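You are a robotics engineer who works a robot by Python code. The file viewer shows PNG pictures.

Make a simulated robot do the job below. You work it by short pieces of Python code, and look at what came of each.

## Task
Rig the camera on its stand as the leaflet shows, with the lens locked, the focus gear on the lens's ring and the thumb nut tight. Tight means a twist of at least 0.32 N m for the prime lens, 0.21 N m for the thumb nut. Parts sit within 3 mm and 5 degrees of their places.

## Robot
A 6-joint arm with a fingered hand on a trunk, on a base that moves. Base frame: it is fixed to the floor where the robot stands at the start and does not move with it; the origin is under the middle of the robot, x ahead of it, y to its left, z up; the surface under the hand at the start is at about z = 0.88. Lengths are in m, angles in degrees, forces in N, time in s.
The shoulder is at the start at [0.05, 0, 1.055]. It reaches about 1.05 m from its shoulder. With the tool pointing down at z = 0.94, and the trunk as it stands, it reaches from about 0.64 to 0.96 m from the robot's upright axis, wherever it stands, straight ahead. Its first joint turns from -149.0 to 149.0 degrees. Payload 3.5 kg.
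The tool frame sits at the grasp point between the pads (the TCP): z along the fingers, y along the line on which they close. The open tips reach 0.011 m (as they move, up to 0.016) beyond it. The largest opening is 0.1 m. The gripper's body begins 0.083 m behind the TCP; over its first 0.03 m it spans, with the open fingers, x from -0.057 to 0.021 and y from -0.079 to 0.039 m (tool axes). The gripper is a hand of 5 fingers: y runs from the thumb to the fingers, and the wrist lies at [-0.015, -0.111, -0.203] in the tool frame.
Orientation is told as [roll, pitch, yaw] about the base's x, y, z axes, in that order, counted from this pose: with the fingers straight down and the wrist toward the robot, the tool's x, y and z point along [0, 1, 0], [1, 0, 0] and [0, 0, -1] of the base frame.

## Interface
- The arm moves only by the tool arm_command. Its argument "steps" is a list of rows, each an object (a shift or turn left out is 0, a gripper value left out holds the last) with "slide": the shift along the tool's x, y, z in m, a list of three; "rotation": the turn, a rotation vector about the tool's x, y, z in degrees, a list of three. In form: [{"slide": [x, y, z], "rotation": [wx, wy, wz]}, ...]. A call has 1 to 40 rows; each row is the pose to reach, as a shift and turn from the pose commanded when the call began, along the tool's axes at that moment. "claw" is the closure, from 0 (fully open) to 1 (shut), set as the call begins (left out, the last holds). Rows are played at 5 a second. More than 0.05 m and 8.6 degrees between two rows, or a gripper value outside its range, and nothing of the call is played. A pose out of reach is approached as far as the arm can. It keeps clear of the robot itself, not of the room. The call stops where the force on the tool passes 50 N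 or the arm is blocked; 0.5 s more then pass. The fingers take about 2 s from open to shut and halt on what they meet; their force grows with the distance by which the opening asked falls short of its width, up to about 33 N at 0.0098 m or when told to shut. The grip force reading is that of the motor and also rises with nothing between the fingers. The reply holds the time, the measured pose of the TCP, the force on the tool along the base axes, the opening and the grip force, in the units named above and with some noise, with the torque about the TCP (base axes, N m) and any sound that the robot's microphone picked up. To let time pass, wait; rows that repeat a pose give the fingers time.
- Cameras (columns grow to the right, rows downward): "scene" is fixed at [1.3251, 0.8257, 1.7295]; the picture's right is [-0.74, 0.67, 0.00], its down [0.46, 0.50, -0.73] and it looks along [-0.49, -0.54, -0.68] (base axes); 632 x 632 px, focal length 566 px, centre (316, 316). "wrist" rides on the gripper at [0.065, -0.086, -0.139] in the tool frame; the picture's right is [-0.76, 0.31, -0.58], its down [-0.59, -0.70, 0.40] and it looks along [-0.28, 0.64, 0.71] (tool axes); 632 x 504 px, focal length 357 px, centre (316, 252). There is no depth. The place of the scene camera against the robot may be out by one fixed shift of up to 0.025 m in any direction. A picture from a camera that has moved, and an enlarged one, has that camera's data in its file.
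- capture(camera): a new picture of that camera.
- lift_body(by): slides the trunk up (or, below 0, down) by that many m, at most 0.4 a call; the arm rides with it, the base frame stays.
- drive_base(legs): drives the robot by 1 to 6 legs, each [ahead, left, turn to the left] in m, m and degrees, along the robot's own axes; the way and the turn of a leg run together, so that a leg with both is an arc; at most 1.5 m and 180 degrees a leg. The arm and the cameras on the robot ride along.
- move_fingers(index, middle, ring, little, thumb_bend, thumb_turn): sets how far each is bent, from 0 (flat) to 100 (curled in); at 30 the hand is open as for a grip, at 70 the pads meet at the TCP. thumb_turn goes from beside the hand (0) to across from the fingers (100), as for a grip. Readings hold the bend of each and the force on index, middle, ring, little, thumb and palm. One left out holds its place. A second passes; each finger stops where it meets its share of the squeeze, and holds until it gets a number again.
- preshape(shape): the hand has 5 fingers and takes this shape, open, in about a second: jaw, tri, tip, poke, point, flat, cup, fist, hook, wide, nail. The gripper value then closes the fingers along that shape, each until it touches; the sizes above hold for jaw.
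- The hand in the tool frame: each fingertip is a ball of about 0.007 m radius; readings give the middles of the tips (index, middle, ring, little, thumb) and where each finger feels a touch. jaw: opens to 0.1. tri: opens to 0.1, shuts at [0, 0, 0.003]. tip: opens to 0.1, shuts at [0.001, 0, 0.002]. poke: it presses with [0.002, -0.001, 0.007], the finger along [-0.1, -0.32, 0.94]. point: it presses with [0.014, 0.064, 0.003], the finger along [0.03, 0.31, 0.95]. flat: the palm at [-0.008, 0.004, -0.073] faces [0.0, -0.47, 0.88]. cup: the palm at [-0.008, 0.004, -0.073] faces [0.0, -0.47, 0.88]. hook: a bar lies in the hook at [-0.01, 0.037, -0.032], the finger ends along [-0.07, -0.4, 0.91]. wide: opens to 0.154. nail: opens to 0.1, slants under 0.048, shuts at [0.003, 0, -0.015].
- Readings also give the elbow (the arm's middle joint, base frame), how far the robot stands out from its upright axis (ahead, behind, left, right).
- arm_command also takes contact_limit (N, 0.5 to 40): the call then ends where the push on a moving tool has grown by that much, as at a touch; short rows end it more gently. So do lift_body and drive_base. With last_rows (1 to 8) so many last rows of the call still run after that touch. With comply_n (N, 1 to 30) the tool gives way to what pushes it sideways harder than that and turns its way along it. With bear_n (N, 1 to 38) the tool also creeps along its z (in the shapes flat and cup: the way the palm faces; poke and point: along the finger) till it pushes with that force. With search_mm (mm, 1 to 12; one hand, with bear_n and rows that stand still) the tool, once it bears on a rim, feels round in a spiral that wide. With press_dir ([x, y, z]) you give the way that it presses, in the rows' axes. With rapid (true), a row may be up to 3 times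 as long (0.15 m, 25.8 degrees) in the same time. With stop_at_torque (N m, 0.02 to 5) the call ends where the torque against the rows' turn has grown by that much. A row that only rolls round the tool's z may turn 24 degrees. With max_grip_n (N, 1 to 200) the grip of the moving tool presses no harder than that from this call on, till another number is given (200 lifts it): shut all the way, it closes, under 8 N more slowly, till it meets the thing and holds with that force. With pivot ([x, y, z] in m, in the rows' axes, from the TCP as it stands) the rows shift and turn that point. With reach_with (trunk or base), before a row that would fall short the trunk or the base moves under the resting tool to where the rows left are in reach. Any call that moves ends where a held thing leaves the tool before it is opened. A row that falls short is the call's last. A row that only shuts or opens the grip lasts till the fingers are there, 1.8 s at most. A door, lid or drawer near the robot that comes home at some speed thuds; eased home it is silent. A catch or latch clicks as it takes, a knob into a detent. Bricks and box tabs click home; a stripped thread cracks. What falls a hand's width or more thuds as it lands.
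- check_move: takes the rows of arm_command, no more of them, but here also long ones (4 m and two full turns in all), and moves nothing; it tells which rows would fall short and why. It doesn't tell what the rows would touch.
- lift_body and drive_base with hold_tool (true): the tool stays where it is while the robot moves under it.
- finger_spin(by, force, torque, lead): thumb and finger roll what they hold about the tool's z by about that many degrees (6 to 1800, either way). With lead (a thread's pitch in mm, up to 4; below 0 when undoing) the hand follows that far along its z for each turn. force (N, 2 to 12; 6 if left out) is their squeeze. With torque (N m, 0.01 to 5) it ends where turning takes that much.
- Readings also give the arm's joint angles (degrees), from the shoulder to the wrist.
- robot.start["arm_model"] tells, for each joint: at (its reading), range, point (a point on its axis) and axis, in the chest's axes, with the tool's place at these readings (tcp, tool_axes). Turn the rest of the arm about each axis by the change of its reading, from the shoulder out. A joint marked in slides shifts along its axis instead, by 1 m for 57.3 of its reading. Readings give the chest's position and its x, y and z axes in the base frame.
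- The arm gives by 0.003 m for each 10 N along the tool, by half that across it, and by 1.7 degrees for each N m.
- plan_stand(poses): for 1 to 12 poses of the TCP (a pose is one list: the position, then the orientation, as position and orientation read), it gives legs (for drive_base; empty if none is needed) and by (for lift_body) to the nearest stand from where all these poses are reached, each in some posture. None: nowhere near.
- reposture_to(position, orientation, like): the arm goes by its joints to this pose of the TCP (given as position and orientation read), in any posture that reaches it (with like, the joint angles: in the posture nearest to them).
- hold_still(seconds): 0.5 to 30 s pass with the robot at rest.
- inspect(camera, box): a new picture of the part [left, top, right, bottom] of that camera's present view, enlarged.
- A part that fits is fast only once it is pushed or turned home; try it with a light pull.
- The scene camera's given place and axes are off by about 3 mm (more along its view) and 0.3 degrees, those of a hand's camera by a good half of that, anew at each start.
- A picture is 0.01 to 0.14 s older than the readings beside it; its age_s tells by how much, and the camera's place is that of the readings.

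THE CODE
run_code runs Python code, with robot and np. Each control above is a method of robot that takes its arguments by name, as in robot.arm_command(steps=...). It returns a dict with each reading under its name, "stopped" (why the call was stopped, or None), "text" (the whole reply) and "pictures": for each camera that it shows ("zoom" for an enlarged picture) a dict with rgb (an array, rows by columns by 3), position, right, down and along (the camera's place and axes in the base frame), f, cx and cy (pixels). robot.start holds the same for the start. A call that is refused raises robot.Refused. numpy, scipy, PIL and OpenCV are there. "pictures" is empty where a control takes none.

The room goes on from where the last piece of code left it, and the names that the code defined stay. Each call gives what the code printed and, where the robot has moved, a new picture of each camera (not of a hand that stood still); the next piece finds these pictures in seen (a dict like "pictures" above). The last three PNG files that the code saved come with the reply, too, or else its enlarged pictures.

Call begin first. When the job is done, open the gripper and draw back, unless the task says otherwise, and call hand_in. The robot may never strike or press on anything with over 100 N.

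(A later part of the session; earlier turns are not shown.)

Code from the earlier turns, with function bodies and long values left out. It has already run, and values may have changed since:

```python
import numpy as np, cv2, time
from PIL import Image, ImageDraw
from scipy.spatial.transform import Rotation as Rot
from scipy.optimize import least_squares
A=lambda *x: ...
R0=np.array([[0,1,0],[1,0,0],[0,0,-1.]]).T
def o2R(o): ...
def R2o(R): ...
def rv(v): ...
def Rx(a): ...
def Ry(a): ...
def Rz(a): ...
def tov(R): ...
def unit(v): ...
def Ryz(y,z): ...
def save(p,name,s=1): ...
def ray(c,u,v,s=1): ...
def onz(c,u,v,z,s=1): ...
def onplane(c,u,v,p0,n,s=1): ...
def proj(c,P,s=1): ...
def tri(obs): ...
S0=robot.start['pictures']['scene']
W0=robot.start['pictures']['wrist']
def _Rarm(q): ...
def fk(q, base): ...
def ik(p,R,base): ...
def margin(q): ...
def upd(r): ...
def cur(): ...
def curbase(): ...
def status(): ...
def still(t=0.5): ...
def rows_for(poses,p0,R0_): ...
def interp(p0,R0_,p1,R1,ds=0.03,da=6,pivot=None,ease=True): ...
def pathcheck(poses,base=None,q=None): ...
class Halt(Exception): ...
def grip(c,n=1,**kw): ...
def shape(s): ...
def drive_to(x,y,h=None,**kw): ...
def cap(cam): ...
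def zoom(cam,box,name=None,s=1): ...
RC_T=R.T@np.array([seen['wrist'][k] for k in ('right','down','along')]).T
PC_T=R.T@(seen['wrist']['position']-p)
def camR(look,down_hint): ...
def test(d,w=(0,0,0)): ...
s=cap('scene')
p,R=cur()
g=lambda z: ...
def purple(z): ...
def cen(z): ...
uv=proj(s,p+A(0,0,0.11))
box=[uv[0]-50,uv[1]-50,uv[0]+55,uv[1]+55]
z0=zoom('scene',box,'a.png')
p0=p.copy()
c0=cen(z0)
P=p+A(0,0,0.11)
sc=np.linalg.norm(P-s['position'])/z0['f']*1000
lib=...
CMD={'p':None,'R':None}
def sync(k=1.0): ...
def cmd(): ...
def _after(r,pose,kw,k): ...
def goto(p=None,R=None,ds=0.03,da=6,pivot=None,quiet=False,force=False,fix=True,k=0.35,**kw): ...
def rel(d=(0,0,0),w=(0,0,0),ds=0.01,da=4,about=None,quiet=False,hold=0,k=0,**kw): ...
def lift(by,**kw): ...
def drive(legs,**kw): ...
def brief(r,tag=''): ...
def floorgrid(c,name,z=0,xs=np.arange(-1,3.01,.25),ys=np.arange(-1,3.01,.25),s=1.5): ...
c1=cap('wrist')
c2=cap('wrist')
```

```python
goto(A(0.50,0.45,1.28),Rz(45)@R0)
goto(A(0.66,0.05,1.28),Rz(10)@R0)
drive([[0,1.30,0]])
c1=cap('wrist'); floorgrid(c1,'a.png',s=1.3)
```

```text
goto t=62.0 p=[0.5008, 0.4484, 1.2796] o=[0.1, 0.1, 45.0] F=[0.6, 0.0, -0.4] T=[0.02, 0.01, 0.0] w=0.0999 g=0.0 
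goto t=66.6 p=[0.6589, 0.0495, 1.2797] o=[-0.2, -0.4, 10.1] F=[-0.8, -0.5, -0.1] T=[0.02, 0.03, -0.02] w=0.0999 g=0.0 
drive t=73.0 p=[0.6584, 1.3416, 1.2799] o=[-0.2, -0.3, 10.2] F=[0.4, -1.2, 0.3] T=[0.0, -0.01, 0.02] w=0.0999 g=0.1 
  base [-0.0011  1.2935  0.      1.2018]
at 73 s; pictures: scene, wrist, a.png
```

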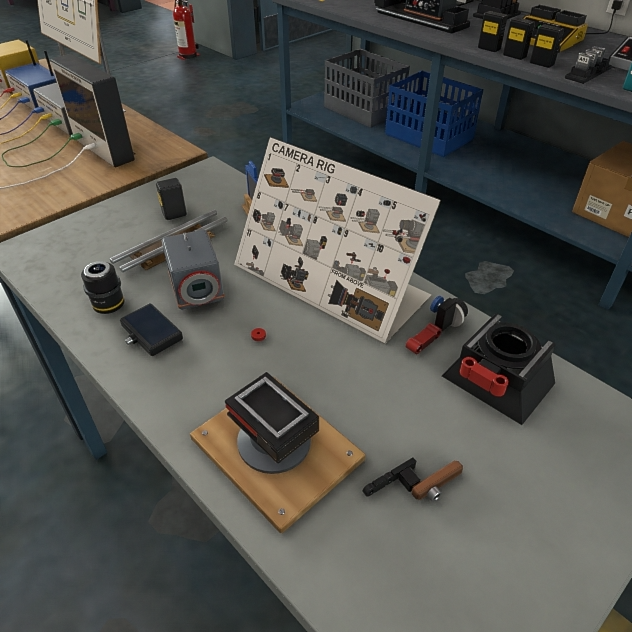

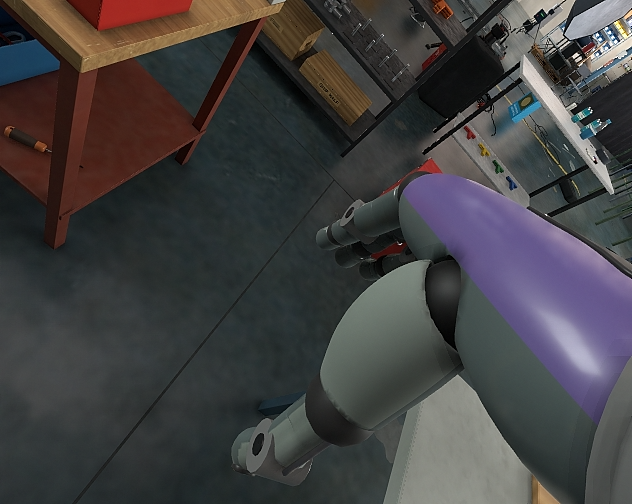

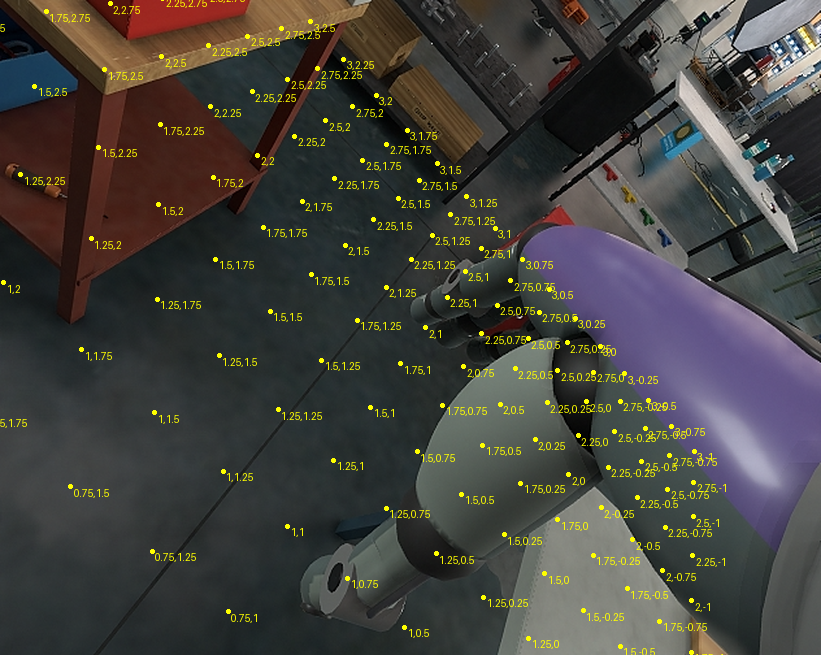

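```python
drive([[0.85,0,0],[0.80,0,0],[0,0,-90]])
c1=cap('wrist'); floorgrid(c1,'a.png',s=1.3)
```

```text
drive t=86.0 p=[1.7093, 0.6461, 1.2792] o=[0.0, -0.3, -78.7] F=[0.4, 0.4, 0.4] T=[-0.01, -0.01, 0.01] w=0.0999 g=0.2 
  base [  1.6488   1.3031 -88.6      1.2018]
at 86 s; pictures: scene, wrist, a.png
```

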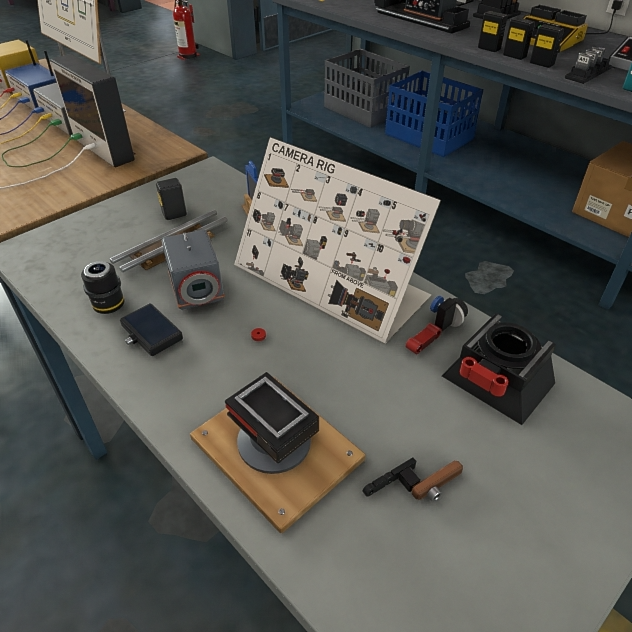

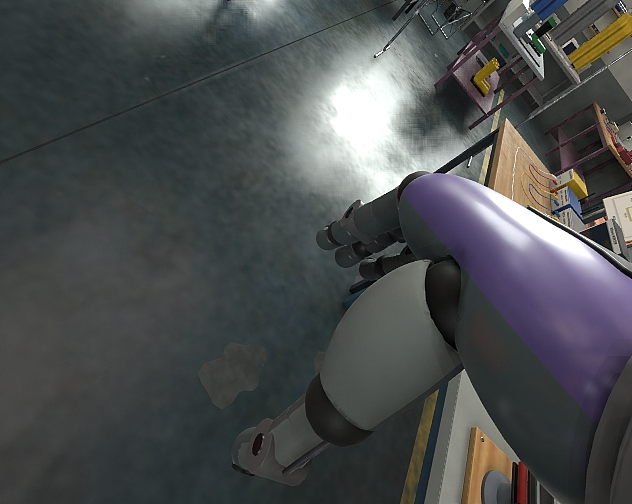

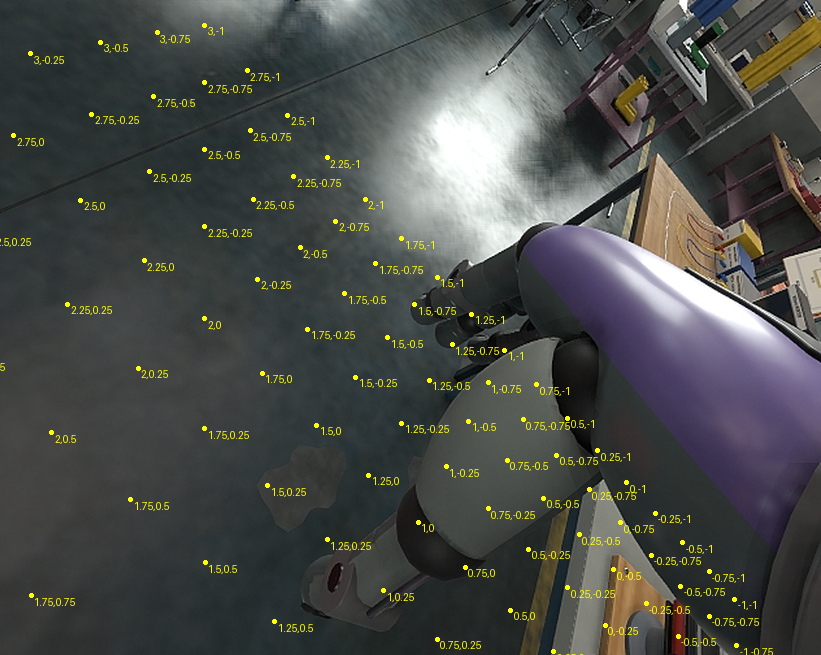

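```python
drive_to(1.65,0.2,180)
def view(target,campos,pix=(150,170),yaw=180):
    # tool pose so that the wrist camera sits at campos and sees target at pixel pix; roll about the ray chosen closest to Rz(yaw)@R0
    a=RC_T@unit([(pix[0]-316)/356.9,(pix[1]-252)/356.9,1]); b=unit(A(target)-A(campos))
    Rn=Rz(yaw)@R0; a0=Rn@a; ax=np.cross(a0,b); ang=np.degrees(np.arctan2(np.linalg.norm(ax),a0@b))
    R=rv(unit(ax)*ang)@Rn
    return A(campos)-R@PC_T,R
p,R=view([0.99,0.36,0.92],[1.10,0.33,1.30]); print(p,R2o(R),ik(p,R,curbase()))
goto(p,R); status()
```

```text
drive t=96.0 p=[0.9792, 0.1684, 1.279] o=[0.0, -0.3, -170.8] F=[0.2, -0.1, 0.6] T=[0.0, -0.03, 0.02] w=0.0999 g=0.0 
  base [  1.6401   0.2072 179.2      1.2031]
[1.0724 0.4358 1.1617] [-15.3615  19.3985 171.6771] [array([ 19.8974, 109.5112,   0.    ,   4.0605,  -8.082 , -88.8365, -21.0896]), array([ 19.8974, 109.5112,   0.    ,   4.0605, 171.918 ,  88.8365, 158.9104])]
goto t=99.0 p=[1.0724, 0.435, 1.1622] o=[-15.4, 19.4, 171.8] F=[0.6, -0.1, 0.4] T=[0.01, 0.01, -0.01] w=0.0999 g=0.1 
q [20.0, 109.7, 0.0, 4.0, -7.9, -88.9, -21.2] base [  1.6402   0.2071 179.3      1.2031] ff [0.1, 0.1, 0.1, 0.1, 0.1, 0.0] bend [30.0, 30.0, 30.0, 30.0, 30.0, 98.0] jaw
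at 99 s; pictures: scene, wrist
```

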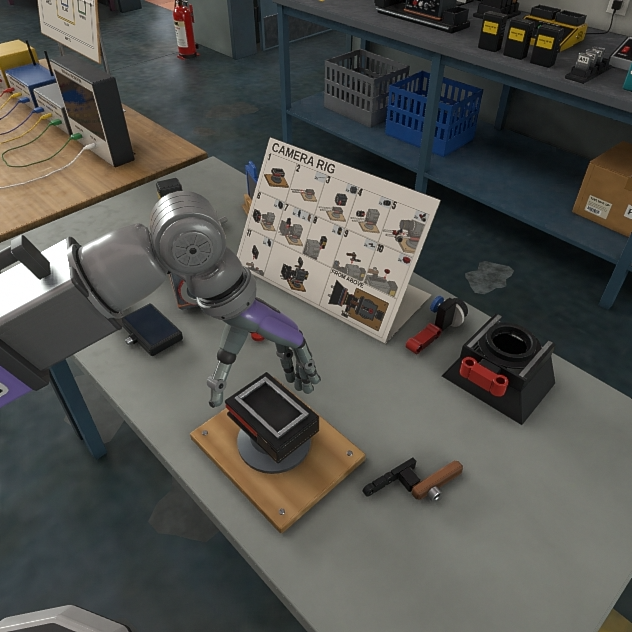

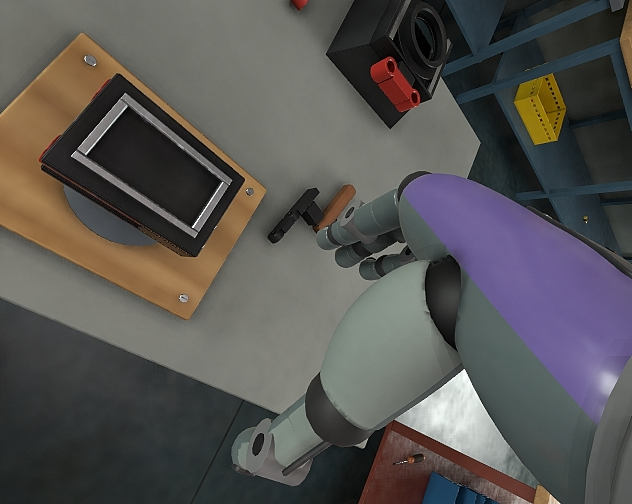

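```python
c=seen['wrist']
s1=tri([(c,90,61),(W0,179,162)]); s2=tri([(c,250,192),(W0,57,73)]); s3=onz(c,183,298,s1[0][2]); s4=onz(W0,220,118,s1[0][2])
print(s1,s2,s3,s4)
SCR=np.array([s1[0],s2[0],s3,s4])
def zoomat(cam,P,c,half=None,size=None,name=None,s=1):
    u,v=proj(c,P); W,H=(632,504) if cam=='wrist' else (632,632)
    hw=half if half else 52; hh=hw*H/W
    x0=min(max(u-hw,0),W-2*hw); y0=min(max(v-hh,0),H-2*hh)
    return zoom(cam,[x0,y0,x0+2*hw,y0+2*hh],name,s)
def findscrew(z,P,tol=0.012):
    im=cv2.GaussianBlur(z['rgb'].astype(np.float32),(0,0),1.2)
    sat=(im[...,0]-im[...,2])/(im[...,0]+im[...,2]+10)
    u,v=proj(z,P); sc=z['f']/np.linalg.norm(P-z['position']); rad=0.0045*sc
    m=(sat<0.19).astype(np.uint8); m=cv2.morphologyEx(m,cv2.MORPH_CLOSE,np.ones((5,5),np.uint8))
    cs,_=cv2.findContours(m,cv2.RETR_LIST,cv2.CHAIN_APPROX_NONE); best=None
    for k in cs:
        a=cv2.contourArea(k)
        if not 0.35*np.pi*rad**2<a<1.6*np.pi*rad**2: continue
        h=cv2.convexHull(k); M=cv2.moments(h); cu,cv_=M['m10']/M['m00'],M['m01']/M['m00']
        if a/M['m00']<0.85: continue
        d=np.hypot(cu-u,cv_-v)
        if d<tol*sc and (best is None or d<best[0]): best=(d,cu,cv_,h)
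    return best
def tile(ims,name,cols=4):
    h=max(i.shape[0] for i in ims); w=max(i.shape[1] for i in ims); rows=(len(ims)+cols-1)//cols
    T=np.zeros((rows*h,cols*w,3),np.uint8)
    for k,i in enumerate(ims): T[k//cols*h:k//cols*h+i.shape[0],k%cols*w:k%cols*w+i.shape[1]]=i
    Image.fromarray(T).save(name)
def crop(z,u,v,r=60,h=None):
    im=np.ascontiguousarray(z['rgb'].astype(np.uint8))
    if h is not None: cv2.polylines(im,[h],True,(0,255,0),1)
    return cv2.getRectSubPix(im,(2*r,2*r),(float(u),float(v)))
ims=[]
sc_=cap('scene')
for cam,cc,tol in (('wrist',c,0.012),('scene',sc_,0.03)):
  for P in SCR:
    z=zoomat(cam,P,cc); b=findscrew(z,P,tol)
    if b: ims.append(crop(z,b[1],b[2],h=b[3])); print(cam,b[:3],z['f'],z['cx'],z['cy'],z['rgb'].shape)
tile(ims,'a.png')
```

```text
(array([0.9324, 0.2645, 0.8943]), [0.68, 0.68]) (array([0.9258, 0.4662, 0.8947]), [0.37, 0.37]) [1.077  0.4695 0.8943] [1.0801 0.2698 0.8943]
wrist (np.float64(3.6651706842677143), 316.3718500307314, 246.16605203851668) 2167.4 716.8 613.3 (504, 632, 3)
wrist (np.float64(5.071965341133442), 320.98370113947783, 252.97922977066204) 2169.0 1124.2 -27.5 (504, 632, 3)
scene (np.float64(50.86392977326113), 332.2378511769172, 267.48329536826117) 3436.8 127.6 -565.2 (632, 632, 3)
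scene (np.float64(47.58154403952281), 325.87612903225806, 270.4808602150538) 3436.8 534.8 -917.6 (632, 632, 3)
scene (np.float64(49.4631007705493), 308.96697626418984, 264.92321981424146) 3436.8 984.5 -443.6 (632, 632, 3)
at 99 s; pictures: a.png
```

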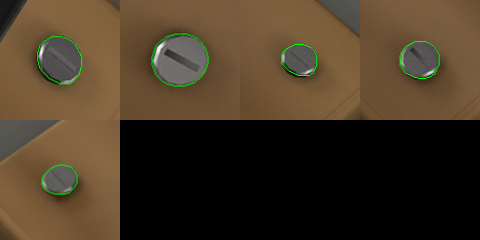

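```python
def findscrew(z,P,tol=0.012):
    im=cv2.GaussianBlur(z['rgb'].astype(np.float32),(0,0),1.2)
    sat=(im[...,0]-im[...,2])/(im[...,0]+im[...,2]+10)
    u,v=proj(z,P); sc=z['f']/((P-z['position'])@z['along']); rad=0.0048*sc
    m=(sat<0.19).astype(np.uint8); m=cv2.morphologyEx(m,cv2.MORPH_CLOSE,np.ones((5,5),np.uint8))
    cs,_=cv2.findContours(m,cv2.RETR_LIST,cv2.CHAIN_APPROX_NONE); best=None
    for k in cs:
        a=cv2.contourArea(k)
        if not 0.35*np.pi*rad**2<a<1.6*np.pi*rad**2: continue
        h=cv2.convexHull(k); M=cv2.moments(h); cu,cv_=M['m10']/M['m00'],M['m01']/M['m00']
        if a/M['m00']<0.8: continue
        d=np.hypot(cu-u,cv_-v)
        if d<tol*sc and (best is None or d<best[0]): best=(d,cu,cv_,h)
    return best
OBS=[]; VIEWS=[]; ims=[]
def nopic(z): return {k:v for k,v in z.items() if k!='rgb'}
def collect():
    still(); c=cap('wrist'); VIEWS.append(c); n=0
    for j,P in enumerate(SCR):
        u,v=proj(c,P)
        if not(12<u<620 and 12<v<492): continue
        z=zoomat('wrist',P,c); b=findscrew(z,P)
        if b: OBS.append((len(VIEWS)-1,f's{j}',nopic(z),b[1],b[2])); ims.append(crop(z,b[1],b[2],r=45,h=b[3])); n+=1
    return n
T=A(1.0,0.365,0.90)
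plan=[([1.08,0.35,1.32],180,(190,170)),([1.20,0.30,1.28],180,(180,190)),([1.15,0.15,1.28],150,(180,180)),([1.00,0.12,1.27],130,(190,170)),([0.95,0.22,1.35],110,(190,160)),([0.93,0.36,1.36],100,(190,150)),([1.05,0.38,1.36],140,(260,110)),([1.12,0.50,1.30],210,(180,180)),([1.02,0.58,1.29],240,(180,170)),([1.00,0.42,1.36],260,(200,150)),([1.22,0.50,1.24],215,(170,220)),([1.28,0.36,1.22],180,(170,220))]
for cp,yaw,pix in plan:
    p,R=view(T,cp,pix,yaw); w=pathcheck(interp(*cmd(),p,R))
    print(p,R2o(R).round(0),round(w[0],1),end=' ')
    if w[0]<2 or p[2]<1.1: print('skip'); continue
    goto(p,R,quiet=True,fix=False); print(collect())
tile(ims,'a.png',10)
```

```text
[1.0735 0.4393 1.1682] [-10.  29. 175.] 16.0 4
[1.1472 0.4043 1.148 ] [-13.   8. 171.] -11.5 skip
[1.1637 0.2792 1.1608] [-17.   4. 137.] -13.5 skip
[1.0829 0.2264 1.1565] [-23.   9. 111.] -0.2 skip
[1.0553 0.2646 1.2159] [-20.  24.  96.] -9.3 skip
[1.0432 0.3466 1.2255] [-22.  41.  85.] -13.5 skip
[1.1269 0.4013 1.2029] [  2.  50. 146.] -7.7 skip
[1.0442 0.5303 1.1438] [   0.   15. -148.] 16.6 3
[0.9433 0.5564 1.1331] [   3.   12. -116.] 6.9 3
[0.9199 0.4451 1.205 ] [  -7.   36. -102.] 12.5 3
[1.0965 0.5157 1.1152] [  -5.   -5. -148.] 15.0 3
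[1.1781 0.4398 1.1003] [ -4.  -9. 177.] -26.7 skip
at 106 s; pictures: scene, wrist, a.png
```

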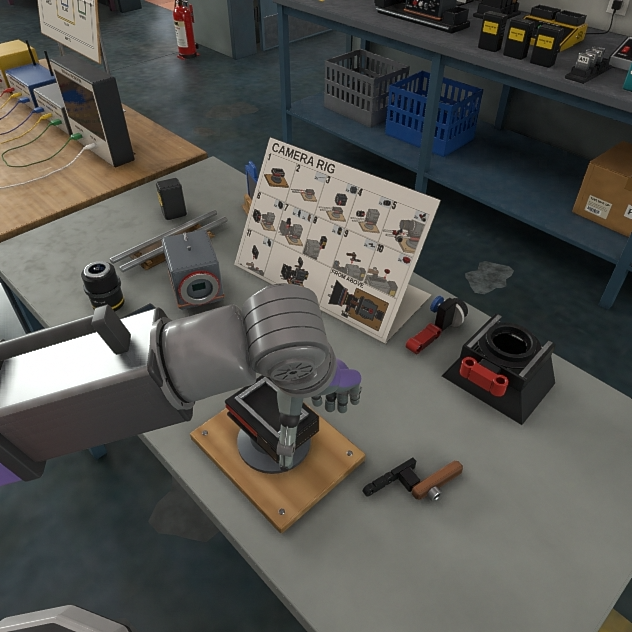

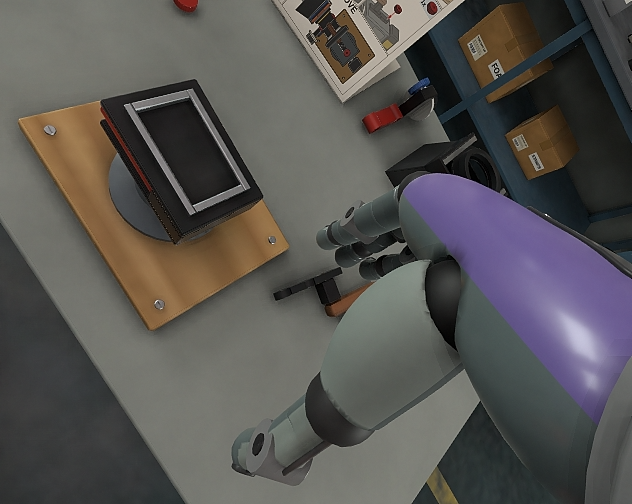

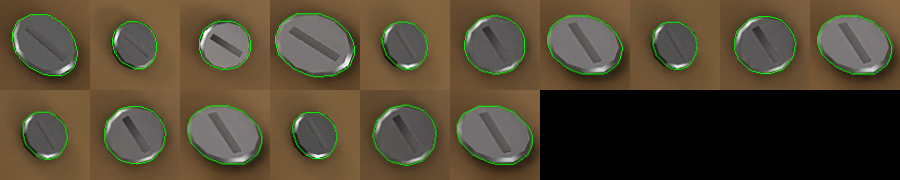

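```python
goto(A(1.03,0.40,1.20),Rz(180)@Ry(0)@R0,quiet=True)
drive_to(1.76,0.2)
ims=[]
plan=[([1.28,0.36,1.22],180,(170,220)),([1.20,0.30,1.28],180,(180,190)),([1.05,0.38,1.36],150,(240,110)),([1.15,0.15,1.28],150,(180,180)),([1.00,0.12,1.27],130,(190,170)),([0.95,0.22,1.33],115,(190,160)),([1.02,0.05,1.22],130,(170,200)),([1.12,0.10,1.22],140,(150,220))]
for cp,yaw,pix in plan:
    p,R=view(T,cp,pix,yaw); w=pathcheck(interp(*cmd(),p,R))
    print(p,R2o(R).round(0),round(w[0],1),end=' ')
    if w[0]<2 or p[2]<1.09: print('skip'); continue
    goto(p,R,quiet=True,fix=False); print(collect())
tile(ims,'a.png',10)
```

```text
drive t=109.9 p=[1.1494, 0.3911, 1.1992] o=[0.0, -0.1, -179.9] F=[0.3, -0.4, -0.9] T=[-0.02, -0.01, 0.0] w=0.0999 g=0.0 
  base [  1.7553   0.1973 179.1      1.2023]
[1.1781 0.4398 1.1003] [ -4.  -9. 177.] -4.3 skip
[1.1472 0.4043 1.148 ] [-13.   8. 171.] 11.5 3
[1.1186 0.4252 1.2041] [ -2.  47. 153.] -2.6 skip
[1.1637 0.2792 1.1608] [-17.   4. 137.] 8.9 3
[1.0829 0.2264 1.1565] [-23.   9. 111.] 3.3 4
[1.0556 0.2729 1.1991] [-21.  24.  99.] -4.8 skip
[1.0883 0.1863 1.1315] [-24.  -7. 113.] 3.8 4
[1.1378 0.2485 1.1267] [-19. -10. 129.] 8.7 3
at 121 s; pictures: scene, wrist, a.png
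```

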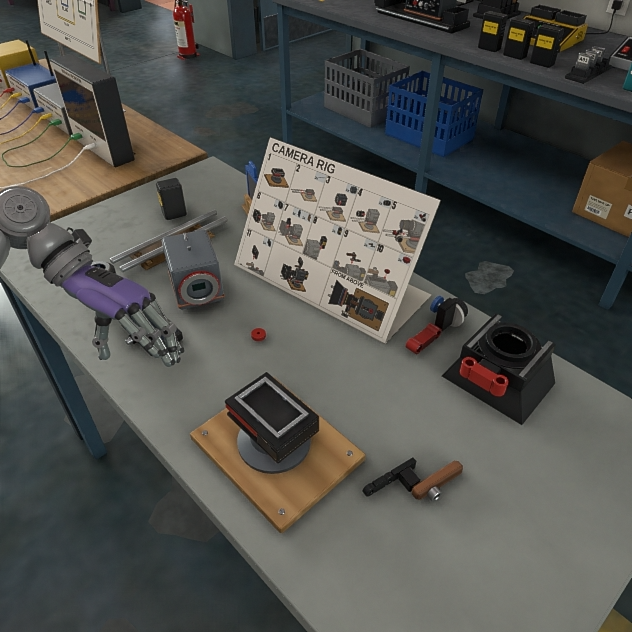

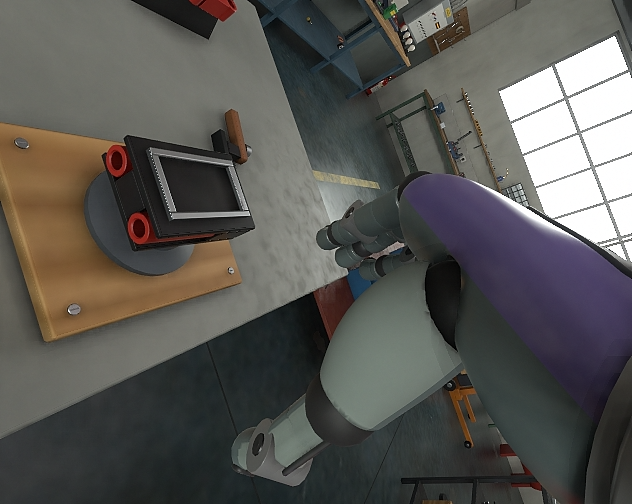

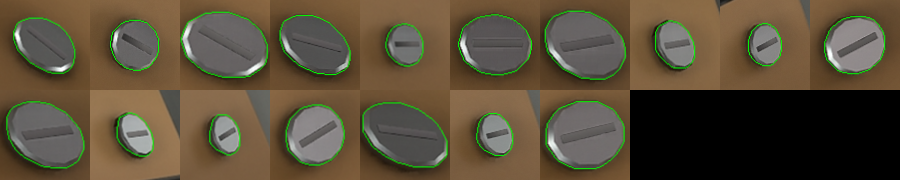

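```python
T2=A(0.65,0.09,1.02); LV=[]
plan=[([1.15,0.0,1.28],180,(170,170)),([1.12,-0.15,1.30],160,(170,170)),([1.15,0.25,1.25],200,(170,170)),([1.10,0.10,1.38],190,(200,150)),([1.20,0.12,1.20],190,(170,230))]
for cp,yaw,pix in plan:
    p,R=view(T2,cp,pix,yaw); w=pathcheck(interp(*cmd(),p,R))
    print(p,R2o(R).round(0),round(w[0],1),end=' ')
    if w[0]<2 or p[2]<1.1: print('skip'); continue
    goto(p,R,quiet=True,fix=False); print(collect())
    c=VIEWS[-1]; z=zoomat('wrist',T2,c,half=190); LV.append((len(VIEWS)-1,z))
tile([cv2.resize(z['rgb'].astype(np.uint8),None,fx=.6,fy=.6) for _,z in LV],'a.png',3)
```

```text
[1.0388 0.1119 1.2014] [ -9. -25. 168.] 9.7 1
[ 1.0482 -0.0122  1.2168] [ -7. -24. 150.] 11.4 2
[0.9988 0.2951 1.1714] [  -3.  -28. -169.] 7.8 1
[0.9956 0.1854 1.2665] [  -9.   -8. -179.] 15.2 1
[1.0429 0.1869 1.1563] [  -6.  -41. -175.] -7.5 skip
at 132 s; pictures: scene, wrist, a.png
```

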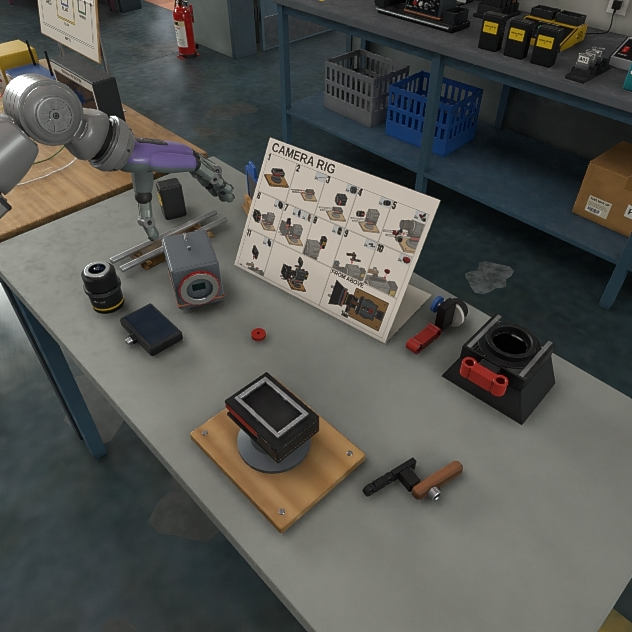

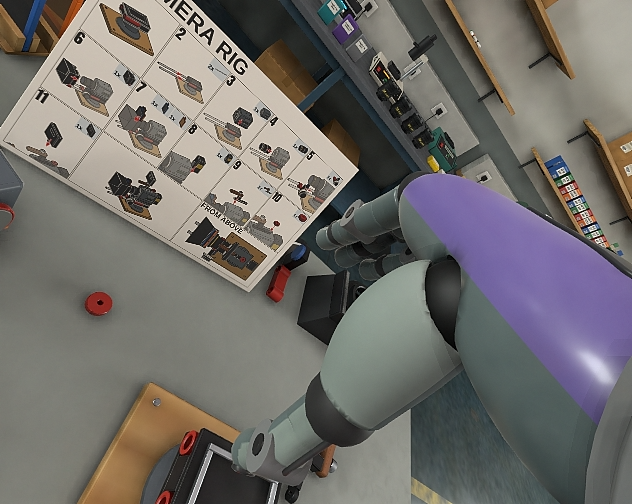

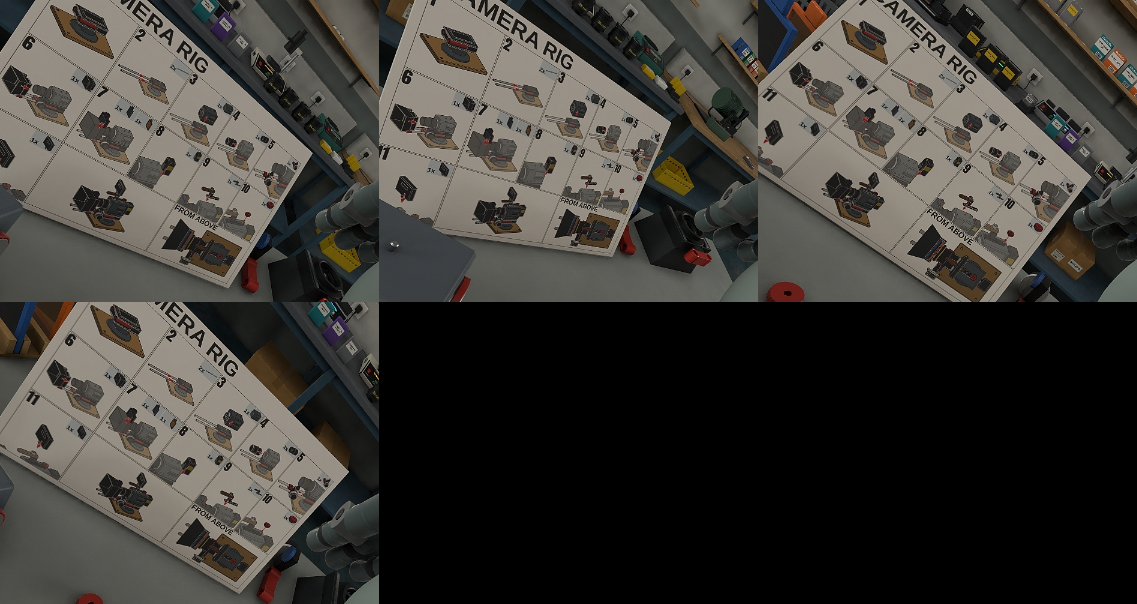

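```python
sz=zoom('scene',[228,128,448,348]); sc_=cap('scene')
gray=lambda z: cv2.cvtColor(z['rgb'].astype(np.uint8),cv2.COLOR_RGB2GRAY)
# rectified reference from scene
cor=np.float32([[270,138],[439.5,200.5],[385.5,342.5],[235,264.5]]); corz=(cor-228*np.float32([1,0])-128*np.float32([0,1]))*632/220
Hs=cv2.getPerspectiveTransform(np.float32([[0,0],[860,0],[860,620],[0,620]]),corz.astype(np.float32))
ref=cv2.warpPerspective(gray(sz),np.linalg.inv(Hs),(860,620),flags=cv2.INTER_CUBIC)
norm=lambda a: cv2.normalize(a,None,0,255,cv2.NORM_MINMAX)
mask=np.zeros_like(ref); mask[25:-25,25:-25]=1
pts=cv2.goodFeaturesToTrack(ref,60,0.05,45,mask=mask,blockSize=9)[:,0]
sift=cv2.SIFT_create(); k0,d0=sift.detectAndCompute(ref,None)
OB2=[]
for j,p_ in enumerate(pts):
    u=cv2.perspectiveTransform(p_[None,None],Hs)[0,0]; OB2.append((-1,f'l{j}',nopic(sz),u[0],u[1]))
for vi,z in LV:
    g=gray(z); k1,d1=sift.detectAndCompute(g,None)
    m=[a for a,b in cv2.BFMatcher().knnMatch(d0,d1,k=2) if a.distance<0.8*b.distance]
    H,inl=cv2.findHomography(np.float32([k0[a.queryIdx].pt for a in m]),np.float32([k1[a.trainIdx].pt for a in m]),cv2.RANSAC,2.5)
    wv=cv2.warpPerspective(g,np.linalg.inv(H),(860,620),flags=cv2.INTER_CUBIC); n=0
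    for j,p_ in enumerate(pts):
        x,y=int(p_[0]),int(p_[1]); t=ref[y-18:y+19,x-18:x+19]; s=wv[y-24:y+25,x-24:x+25]
        if s.shape!=(49,49) or s.min()==0: continue
        R_=cv2.matchTemplate(s,t,cv2.TM_CCOEFF_NORMED); iy,ix=np.unravel_index(R_.argmax(),R_.shape)
        if R_.max()<0.85 or not(0<ix<12 and 0<iy<12): continue
        dx=0.5*(R_[iy,ix-1]-R_[iy,ix+1])/(R_[iy,ix-1]-2*R_[iy,ix]+R_[iy,ix+1]); dy=0.5*(R_[iy-1,ix]-R_[iy+1,ix])/(R_[iy-1,ix]-2*R_[iy,ix]+R_[iy+1,ix])
        u=cv2.perspectiveTransform(np.float32([[[x+ix-6+dx,y+iy-6+dy]]]),H)[0,0]; OB2.append((vi,f'l{j}',nopic(z),u[0],u[1])); n+=1
    print(vi,inl.sum(),n)
for j,P in enumerate(SCR):
    z=zoomat('scene',P,sc_); b=findscrew(z,P,0.025)
    if b: OB2.append((-1,f's{j}',nopic(z),b[1],b[2])); print('scene screw',j)
ALL=OBS+OB2
from collections import Counter
cnt=Counter(o[1] for o in ALL); ALL=[o for o in ALL if cnt[o[1]]>=3]
names=sorted({o[1] for o in ALL}); X0=np.array([tri([(o[2],o[3],o[4]) for o in ALL if o[1]==n and o[0]>=0])[0] for n in names])
nv=len(VIEWS); idx=np.array([names.index(o[1]) for o in ALL]); vi_=np.array([o[0] for o in ALL])
Rc_=np.array([np.array([o[2][k] for k in('right','down','along')]).T for o in ALL]); Pc_=np.array([o[2]['position'] for o in ALL])
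xy=np.array([[(o[3]+.5-o[2]['cx'])/o[2]['f'],(o[4]+.5-o[2]['cy'])/o[2]['f']] for o in ALL])
sig=np.array([ (0.00025 if o[0]<0 else 0.0005) if o[1][0]=='s' else (0.0003 if o[0]<0 else 0.0006) for o in ALL])
TCPs=np.array([v['tcp'][0] for v in VIEWS])
def res(x,full=False):
    hw,sc6,pv,X=x[:6],x[6:12],x[12:12+6*nv].reshape(nv,6),x[12+6*nv:].reshape(-1,3)
    w=vi_>=0; R=Rc_.copy(); P=Pc_.copy()
    P[w]=P[w]+R[w]@hw[:3]; R[w]=R[w]@Rot.from_rotvec(hw[3:]).as_matrix()
    dR=Rot.from_rotvec(pv[:,3:]).as_matrix()[vi_[w]]; t=TCPs[vi_[w]]
    P[w]=t+np.einsum('nij,nj->ni',dR,P[w]-t)+pv[vi_[w],:3]; R[w]=dR@R[w]
    P[~w]+=sc6[:3]; R[~w]=R[~w]@Rot.from_rotvec(sc6[3:]).as_matrix()
    d=np.einsum('nji,nj->ni',R,X[idx]-P); e=(d[:,:2]/d[:,2:]-xy)
    if full: return e,d[:,2]
    return np.r_[(e/sig[:,None]).ravel(),(pv[:,:3]/0.0006).ravel(),(pv[:,3:]/np.radians(0.12)).ravel(),hw[:3]/0.003,hw[3:]/0.006,sc6[:3]/0.03,sc6[3:]/0.01]
sol=least_squares(res,np.r_[np.zeros(12+6*nv),X0.ravel()],x_scale=0.001,loss='soft_l1',f_scale=2)
x=sol.x; print('hand',x[:3]*1000,np.degrees(x[3:6]),'scene',x[6:9]*1000,np.degrees(x[9:12]))
pv=x[12:12+6*nv].reshape(nv,6); print(np.c_[pv[:,:3]*1000,np.degrees(pv[:,3:])].round(2))
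e,dd=res(x,True); em=np.linalg.norm(e,axis=1)*dd*1000
print('res mm',[ (k,em[[o[1][0]==k[0] and (o[0]<0)==k[1] for o in ALL]].mean().round(2)) for k in [('s',True),('s',False),('l',True),('l',False)]])
cov=np.linalg.inv(sol.jac.T@sol.jac); sd=np.sqrt(np.diag(cov)); print('sd',sd[:3]*1000,np.degrees(sd[3:6]),sd[6:9]*1000,np.degrees(sd[9:12]))
XS=x[12+6*nv:].reshape(-1,3); print({n:XS[names.index(n)] for n in ['s0','s1','s2','s3']})
```

```text
10 272 7
11 269 11
12 325 11
13 305 8
scene screw 1
scene screw 2
scene screw 3
hand [ 0.349  -0.5266  0.2549] [-0.0562  0.0436  0.1348] scene [ -5.4504  -3.3001 -21.2229] [-0.2339 -0.3013 -0.046 ]
[[-0.08  0.04 -0.04  0.01 -0.01 -0.06]
 [-0.33  0.13 -0.05  0.02  0.04 -0.03]
 [ 0.12 -0.1   0.03 -0.01 -0.01  0.  ]
 [ 0.13 -0.11  0.02 -0.01 -0.01  0.  ]
 [ 0.18 -0.01 -0.17  0.01 -0.04  0.01]
 [ 0.17 -0.07 -0.23  0.01 -0.08  0.06]
 [ 0.44  0.18  0.67  0.08 -0.03  0.05]
 [-0.38  0.1   0.11 -0.01  0.06  0.05]
 [-0.04 -0.09 -0.33 -0.03  0.05 -0.05]
 [-0.03 -0.05  0.04  0.01  0.01  0.  ]
 [ 0.38  0.03 -0.01  0.02 -0.   -0.06]
 [-0.05  0.35 -0.05 -0.02  0.03 -0.06]
 [-0.26 -0.36 -0.5   0.05 -0.08 -0.02]
 [-0.23 -0.05  0.62 -0.06  0.12  0.08]]
res mm [(('s', True), np.float64(0.02)), (('s', False), np.float64(0.05)), (('l', True), np.float64(0.05)), (('l', False), np.float64(0.05))]
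sd [1.0539 0.776  0.6995] [0.0978 0.1106 0.0818] [2.2103 2.1739 2.2509] [0.1181 0.1452 0.109 ]
{'s0': array([0.9308, 0.2653, 0.898 ]), 's1': array([0.9251, 0.4654, 0.898 ]), 's2': array([1.0752, 0.4696, 0.8979]), 's3': array([1.0808, 0.2694, 0.8981])}
at 132 s; pictures: 255_zoom.png, 256_zoom.png, 257_zoom.png
```

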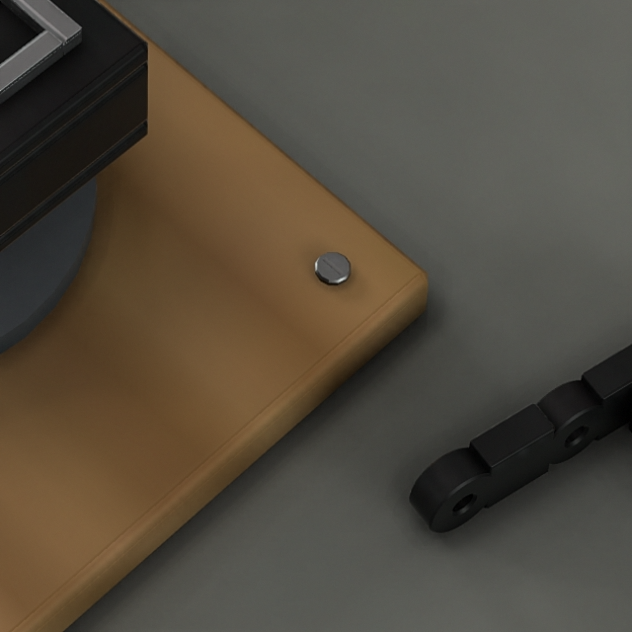

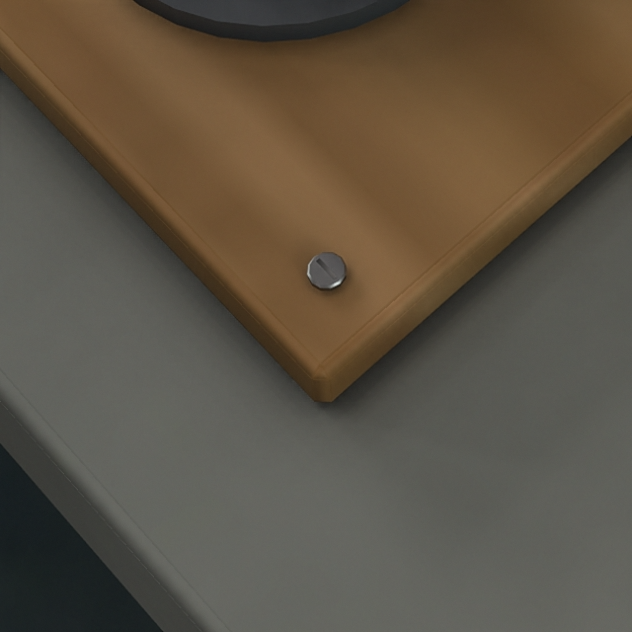

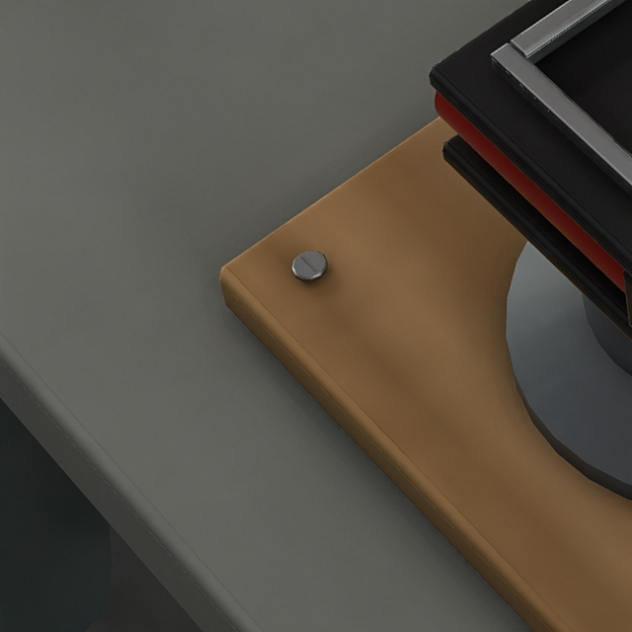

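```python
_res=res
si=[names.index(n) for n in ['s0','s1','s2','s3']]
def res2(x):
    r=_res(x); n=2*len(ALL); r[n:n+6*nv]*=1.7
    X=x[12+6*nv:].reshape(-1,3)[si]
    return np.r_[r,(X[:,2]-X[:,2].mean())/0.00005,(np.linalg.norm(X[0]-X[2])-0.25)/0.00005,(np.linalg.norm(X[1]-X[3])-0.25)/0.00005]
sol=least_squares(res2,x,x_scale=0.001); x=sol.x
print('hand',x[:3]*1000,np.degrees(x[3:6]),'scene',x[6:9]*1000,np.degrees(x[9:12]))
XS=x[12+6*nv:].reshape(-1,3); SCR=XS[si]; print(SCR)
HW=x[:6].copy(); SC6=x[6:12].copy(); LEAFP=XS[[i for i,n in enumerate(names) if n[0]=='l']]
lib=r'''
HW=A(%s); SC6=A(%s)
def fixcam(c,cam=None):
    if c.get('fixed'): return c
    c=dict(c); cam=cam or c['cam']; R=np.array([c[k] for k in('right','down','along')]).T; P=A(c['position'])
    u,_,v=np.linalg.svd(R); R=u@v
    if cam=='wrist': P=P+R@HW[:3]; R=R@Rot.from_rotvec(HW[3:]).as_matrix()
    else: P=P+SC6[:3]; R=R@Rot.from_rotvec(SC6[3:]).as_matrix()
    c.update(position=P,right=R[:,0],down=R[:,1],along=R[:,2],fixed=True,cam=cam); return c
def cap(cam):
    c=robot.capture(camera=cam)['pictures'][cam]; c['tcp']=cur(); return fixcam(c,cam)
def zoom(cam,box,name=None,s=1):
    z=robot.inspect(camera=cam,box=[int(round(b)) for b in box])['pictures']['zoom']; z['tcp']=cur()
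    if name: save(z,name,s)
    return fixcam(z,cam)
def mute(): Image.new('RGB',(8,8)).save('m.png')
def look(cam,P,size=0.1,name=None,s=1):
    c=cap(cam); P=A(P); half=size/2*c['f']/((P-c['position'])@c['along'])
    half=min(max(half,30),310)
    return zoomat(cam,P,c,half=half,name=name,s=s)
def draw(c,name,lines=(),pts=(),s=1,col=(0,255,0),ticks=False):
    im=Image.fromarray(c['rgb'].astype(np.uint8))
    if s!=1: im=im.resize((int(im.width*s),int(im.height*s)),Image.LANCZOS)
    d=ImageDraw.Draw(im)
    for L in lines: d.line([tuple(q-0.5) for q in proj(c,np.array(L),s)],fill=col,width=1)
    for P in pts:
        u,v=proj(c,P,s)-0.5; d.line([u-4,v,u+4,v],fill=(255,255,0)); d.line([u,v-4,u,v+4],fill=(255,255,0))
    if name: im.save(name)
    return np.array(im)
def circle(c0,n,r,N=48):
    n=unit(n); a=unit(np.cross(n,[0.3,0.5,0.81])); b=np.cross(n,a); t=np.linspace(0,2*np.pi,N+1)
    return A(c0)+r*(np.outer(np.cos(t),a)+np.outer(np.sin(t),b))
def boxl(c0,R,lo,hi):
    import itertools
    V={k:A(c0)+R@A([(lo,hi)[k[i]][i] for i in range(3)]) for k in itertools.product((0,1),repeat=3)}
    return [[V[a],V[b]] for a in V for b in V if a<b and sum(x!=y for x,y in zip(a,b))==1]
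def bright(z,g=0.55):
    z=dict(z); z['rgb']=(255*(z['rgb']/255.)**g).astype(np.uint8); return z
'''%(list(map(float,HW)),list(map(float,SC6)))
open('lib3.py','w').write(lib); exec(lib)
yaw=np.degrees(np.arctan2(-(SCR[1]+SCR[2]-SCR[0]-SCR[3])[0],(SCR[1]+SCR[2]-SCR[0]-SCR[3])[1])); yaw2=np.degrees(np.arctan2((SCR[3]+SCR[2]-SCR[0]-SCR[1])[1],(SCR[3]+SCR[2]-SCR[0]-SCR[1])[0])); print(yaw,yaw2)
RG=Rz((yaw*4+yaw2*2.25)/6.25); OG=SCR.mean(0)*A(1,1,0); print(OG)
G=lambda *p: OG+RG@A(*p)
toG=lambda P: (np.array(P)-OG)@RG
c=fixcam(seen['wrist'],'wrist'); p,R=cur(); RC_T=R.T@np.array([c[k] for k in ('right','down','along')]).T; PC_T=R.T@(c['position']-p); print(RC_T,PC_T)
p,R=view(A(1.0,0.32,0.96),[1.06,0.09,1.17],(200,200),135); print(p,R2o(R),pathcheck(interp(*cmd(),p,R))[:2])
goto(p,R); still()
z1=look('wrist',A(1.0,0.35,0.97),0.17,'a.png',1.5); z2=look('scene',A(1.0,0.36,0.98),0.17,'b.png',1.5)
```

```text
hand [ 0.2429 -0.6797  0.2065] [-0.0456  0.071   0.1243] scene [ -5.4157  -3.8066 -21.6171] [-0.2183 -0.2888 -0.0729]
[[0.9308 0.2653 0.8984]
 [0.9251 0.4652 0.8984]
 [1.0751 0.4694 0.8984]
 [1.0806 0.2695 0.8984]]
1.6112214717153324 1.606138629741552
[1.0029 0.3673 0.    ]
[[-0.7572 -0.5872 -0.2861]
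 [ 0.3041 -0.7046  0.6411]
 [-0.5781  0.3984  0.7121]] [ 0.0657 -0.0875 -0.1354]
[1.0972 0.2326 1.0773] [-18.5322  -8.9265 121.0086] (np.float64(22.009468619143405), np.float64(6.330201433868022))
goto t=134.9 p=[1.098, 0.2316, 1.0755] o=[-18.6, -9.0, 121.2] F=[0.1, -0.5, 0.0] T=[0.0, -0.02, 0.0] w=0.1 g=0.0
at 135 s; pictures: scene, wrist, a.png, b.png
```

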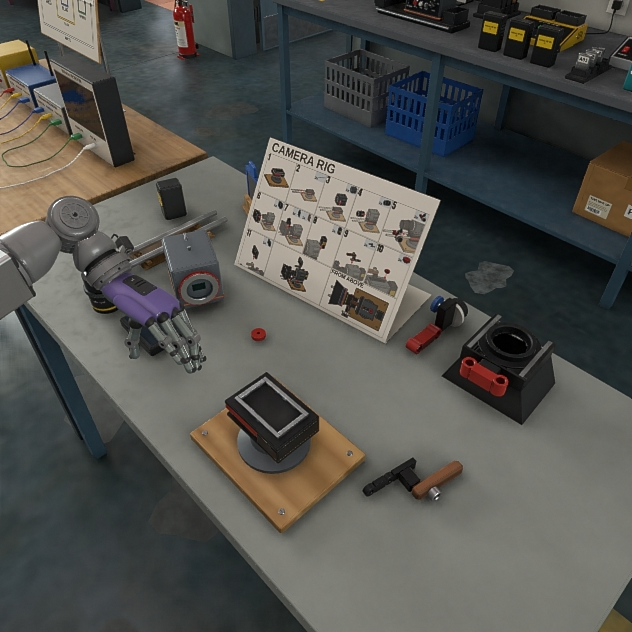

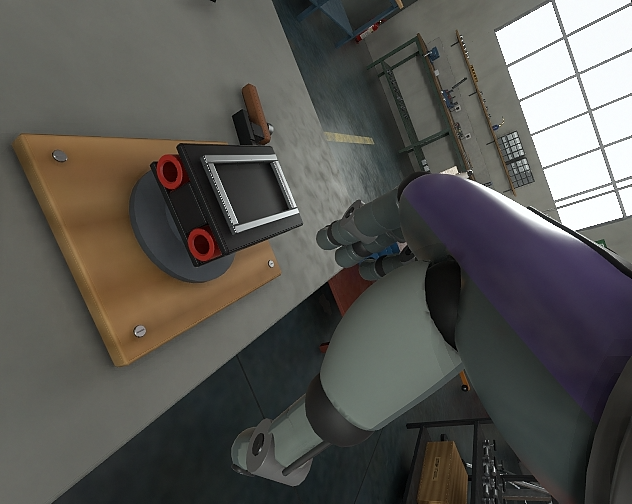

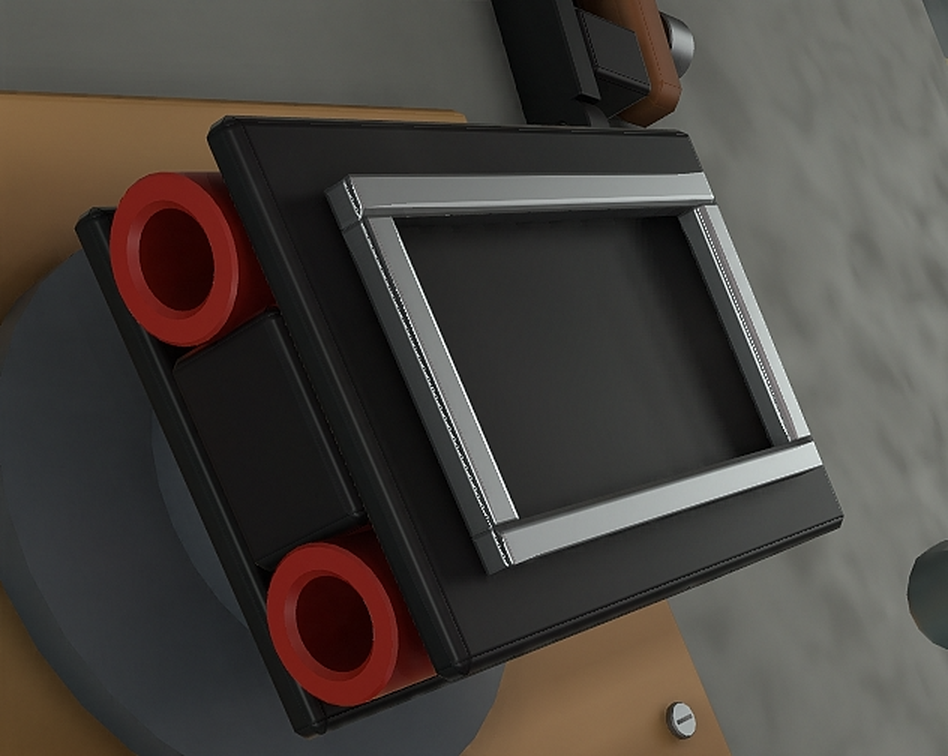

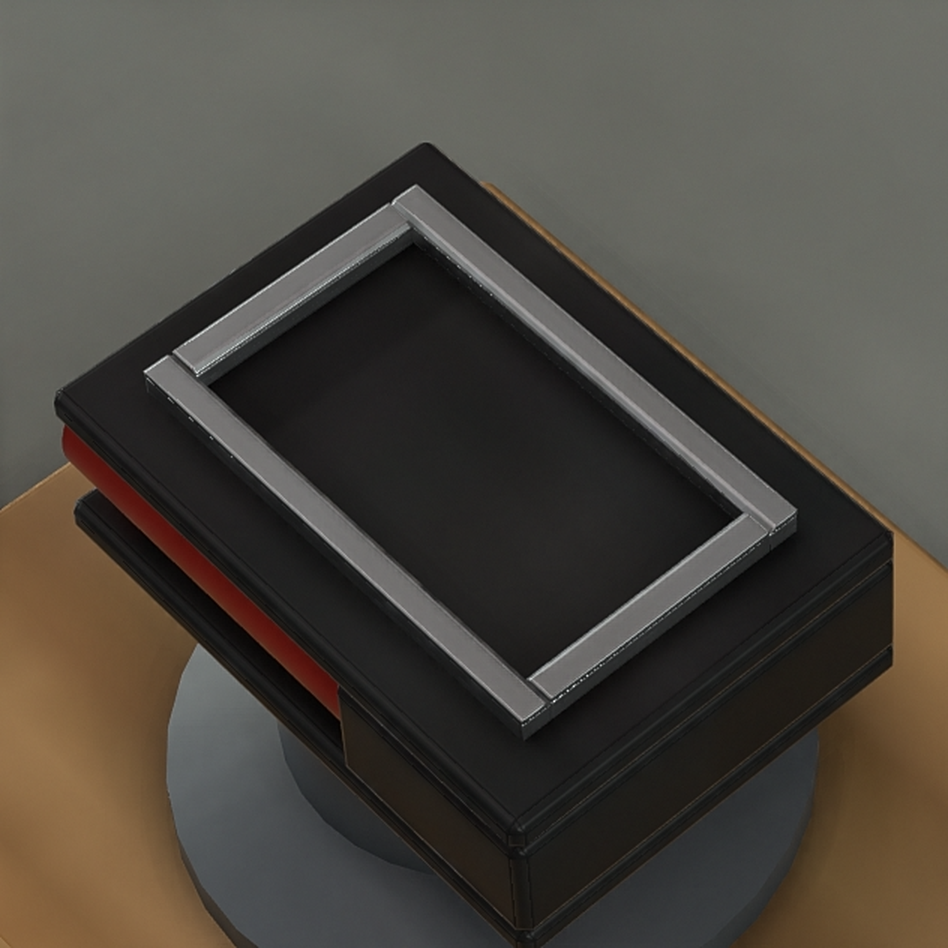

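```python
for a,b in [((349,176),(415,185)),((508,565),(145,372)),((706,173),(796,511)),((822,463),(523,724))]:
    X,e=tri([(z1,*a,1.5),(z2,*b,1.5)]); print(toG(X),e)
print('plate',toG(tri([(z1,226,117,1.5),(z2,428,143,1.5)])[0]),toG(tri([(z1,462,668,1.5),(z2,56,392,1.5)])[0]),toG(tri([(z1,843,517,1.5),(z2,516,825,1.5)])[0]))
for yy in (-0.07,-0.072,-0.074,-0.076,-0.078):
    print(yy,[toG(onplane(z1,u,v,G(0,yy,0),RG[:,1],1.5)) for u,v in ((175,259),(332,624))])
mute()
```

```text
[-0.0314 -0.057   0.9943] [0.44, 0.44]
[ 0.0318 -0.0574  0.9935] [0.47, 0.47]
[-0.0314  0.0471  0.9945] [0.44, 0.44]
[0.0318 0.0472 0.9938] [0.15, 0.15]
plate [-0.0439 -0.0687  0.9868] [ 0.0438 -0.0692  0.9874] [0.0433 0.0582 0.9876]
-0.07 [array([-0.0298, -0.07  ,  0.9674]), array([ 0.0304, -0.07  ,  0.9672])]
-0.072 [array([-0.029 , -0.072 ,  0.9694]), array([ 0.0305, -0.072 ,  0.9692])]
-0.074 [array([-0.0283, -0.074 ,  0.9714]), array([ 0.0307, -0.074 ,  0.9712])]
-0.076 [array([-0.0275, -0.076 ,  0.9733]), array([ 0.0309, -0.076 ,  0.9731])]
-0.078 [array([-0.0268, -0.078 ,  0.9753]), array([ 0.0311, -0.078 ,  0.9751])]
at 135 s; pictures: m.png
```

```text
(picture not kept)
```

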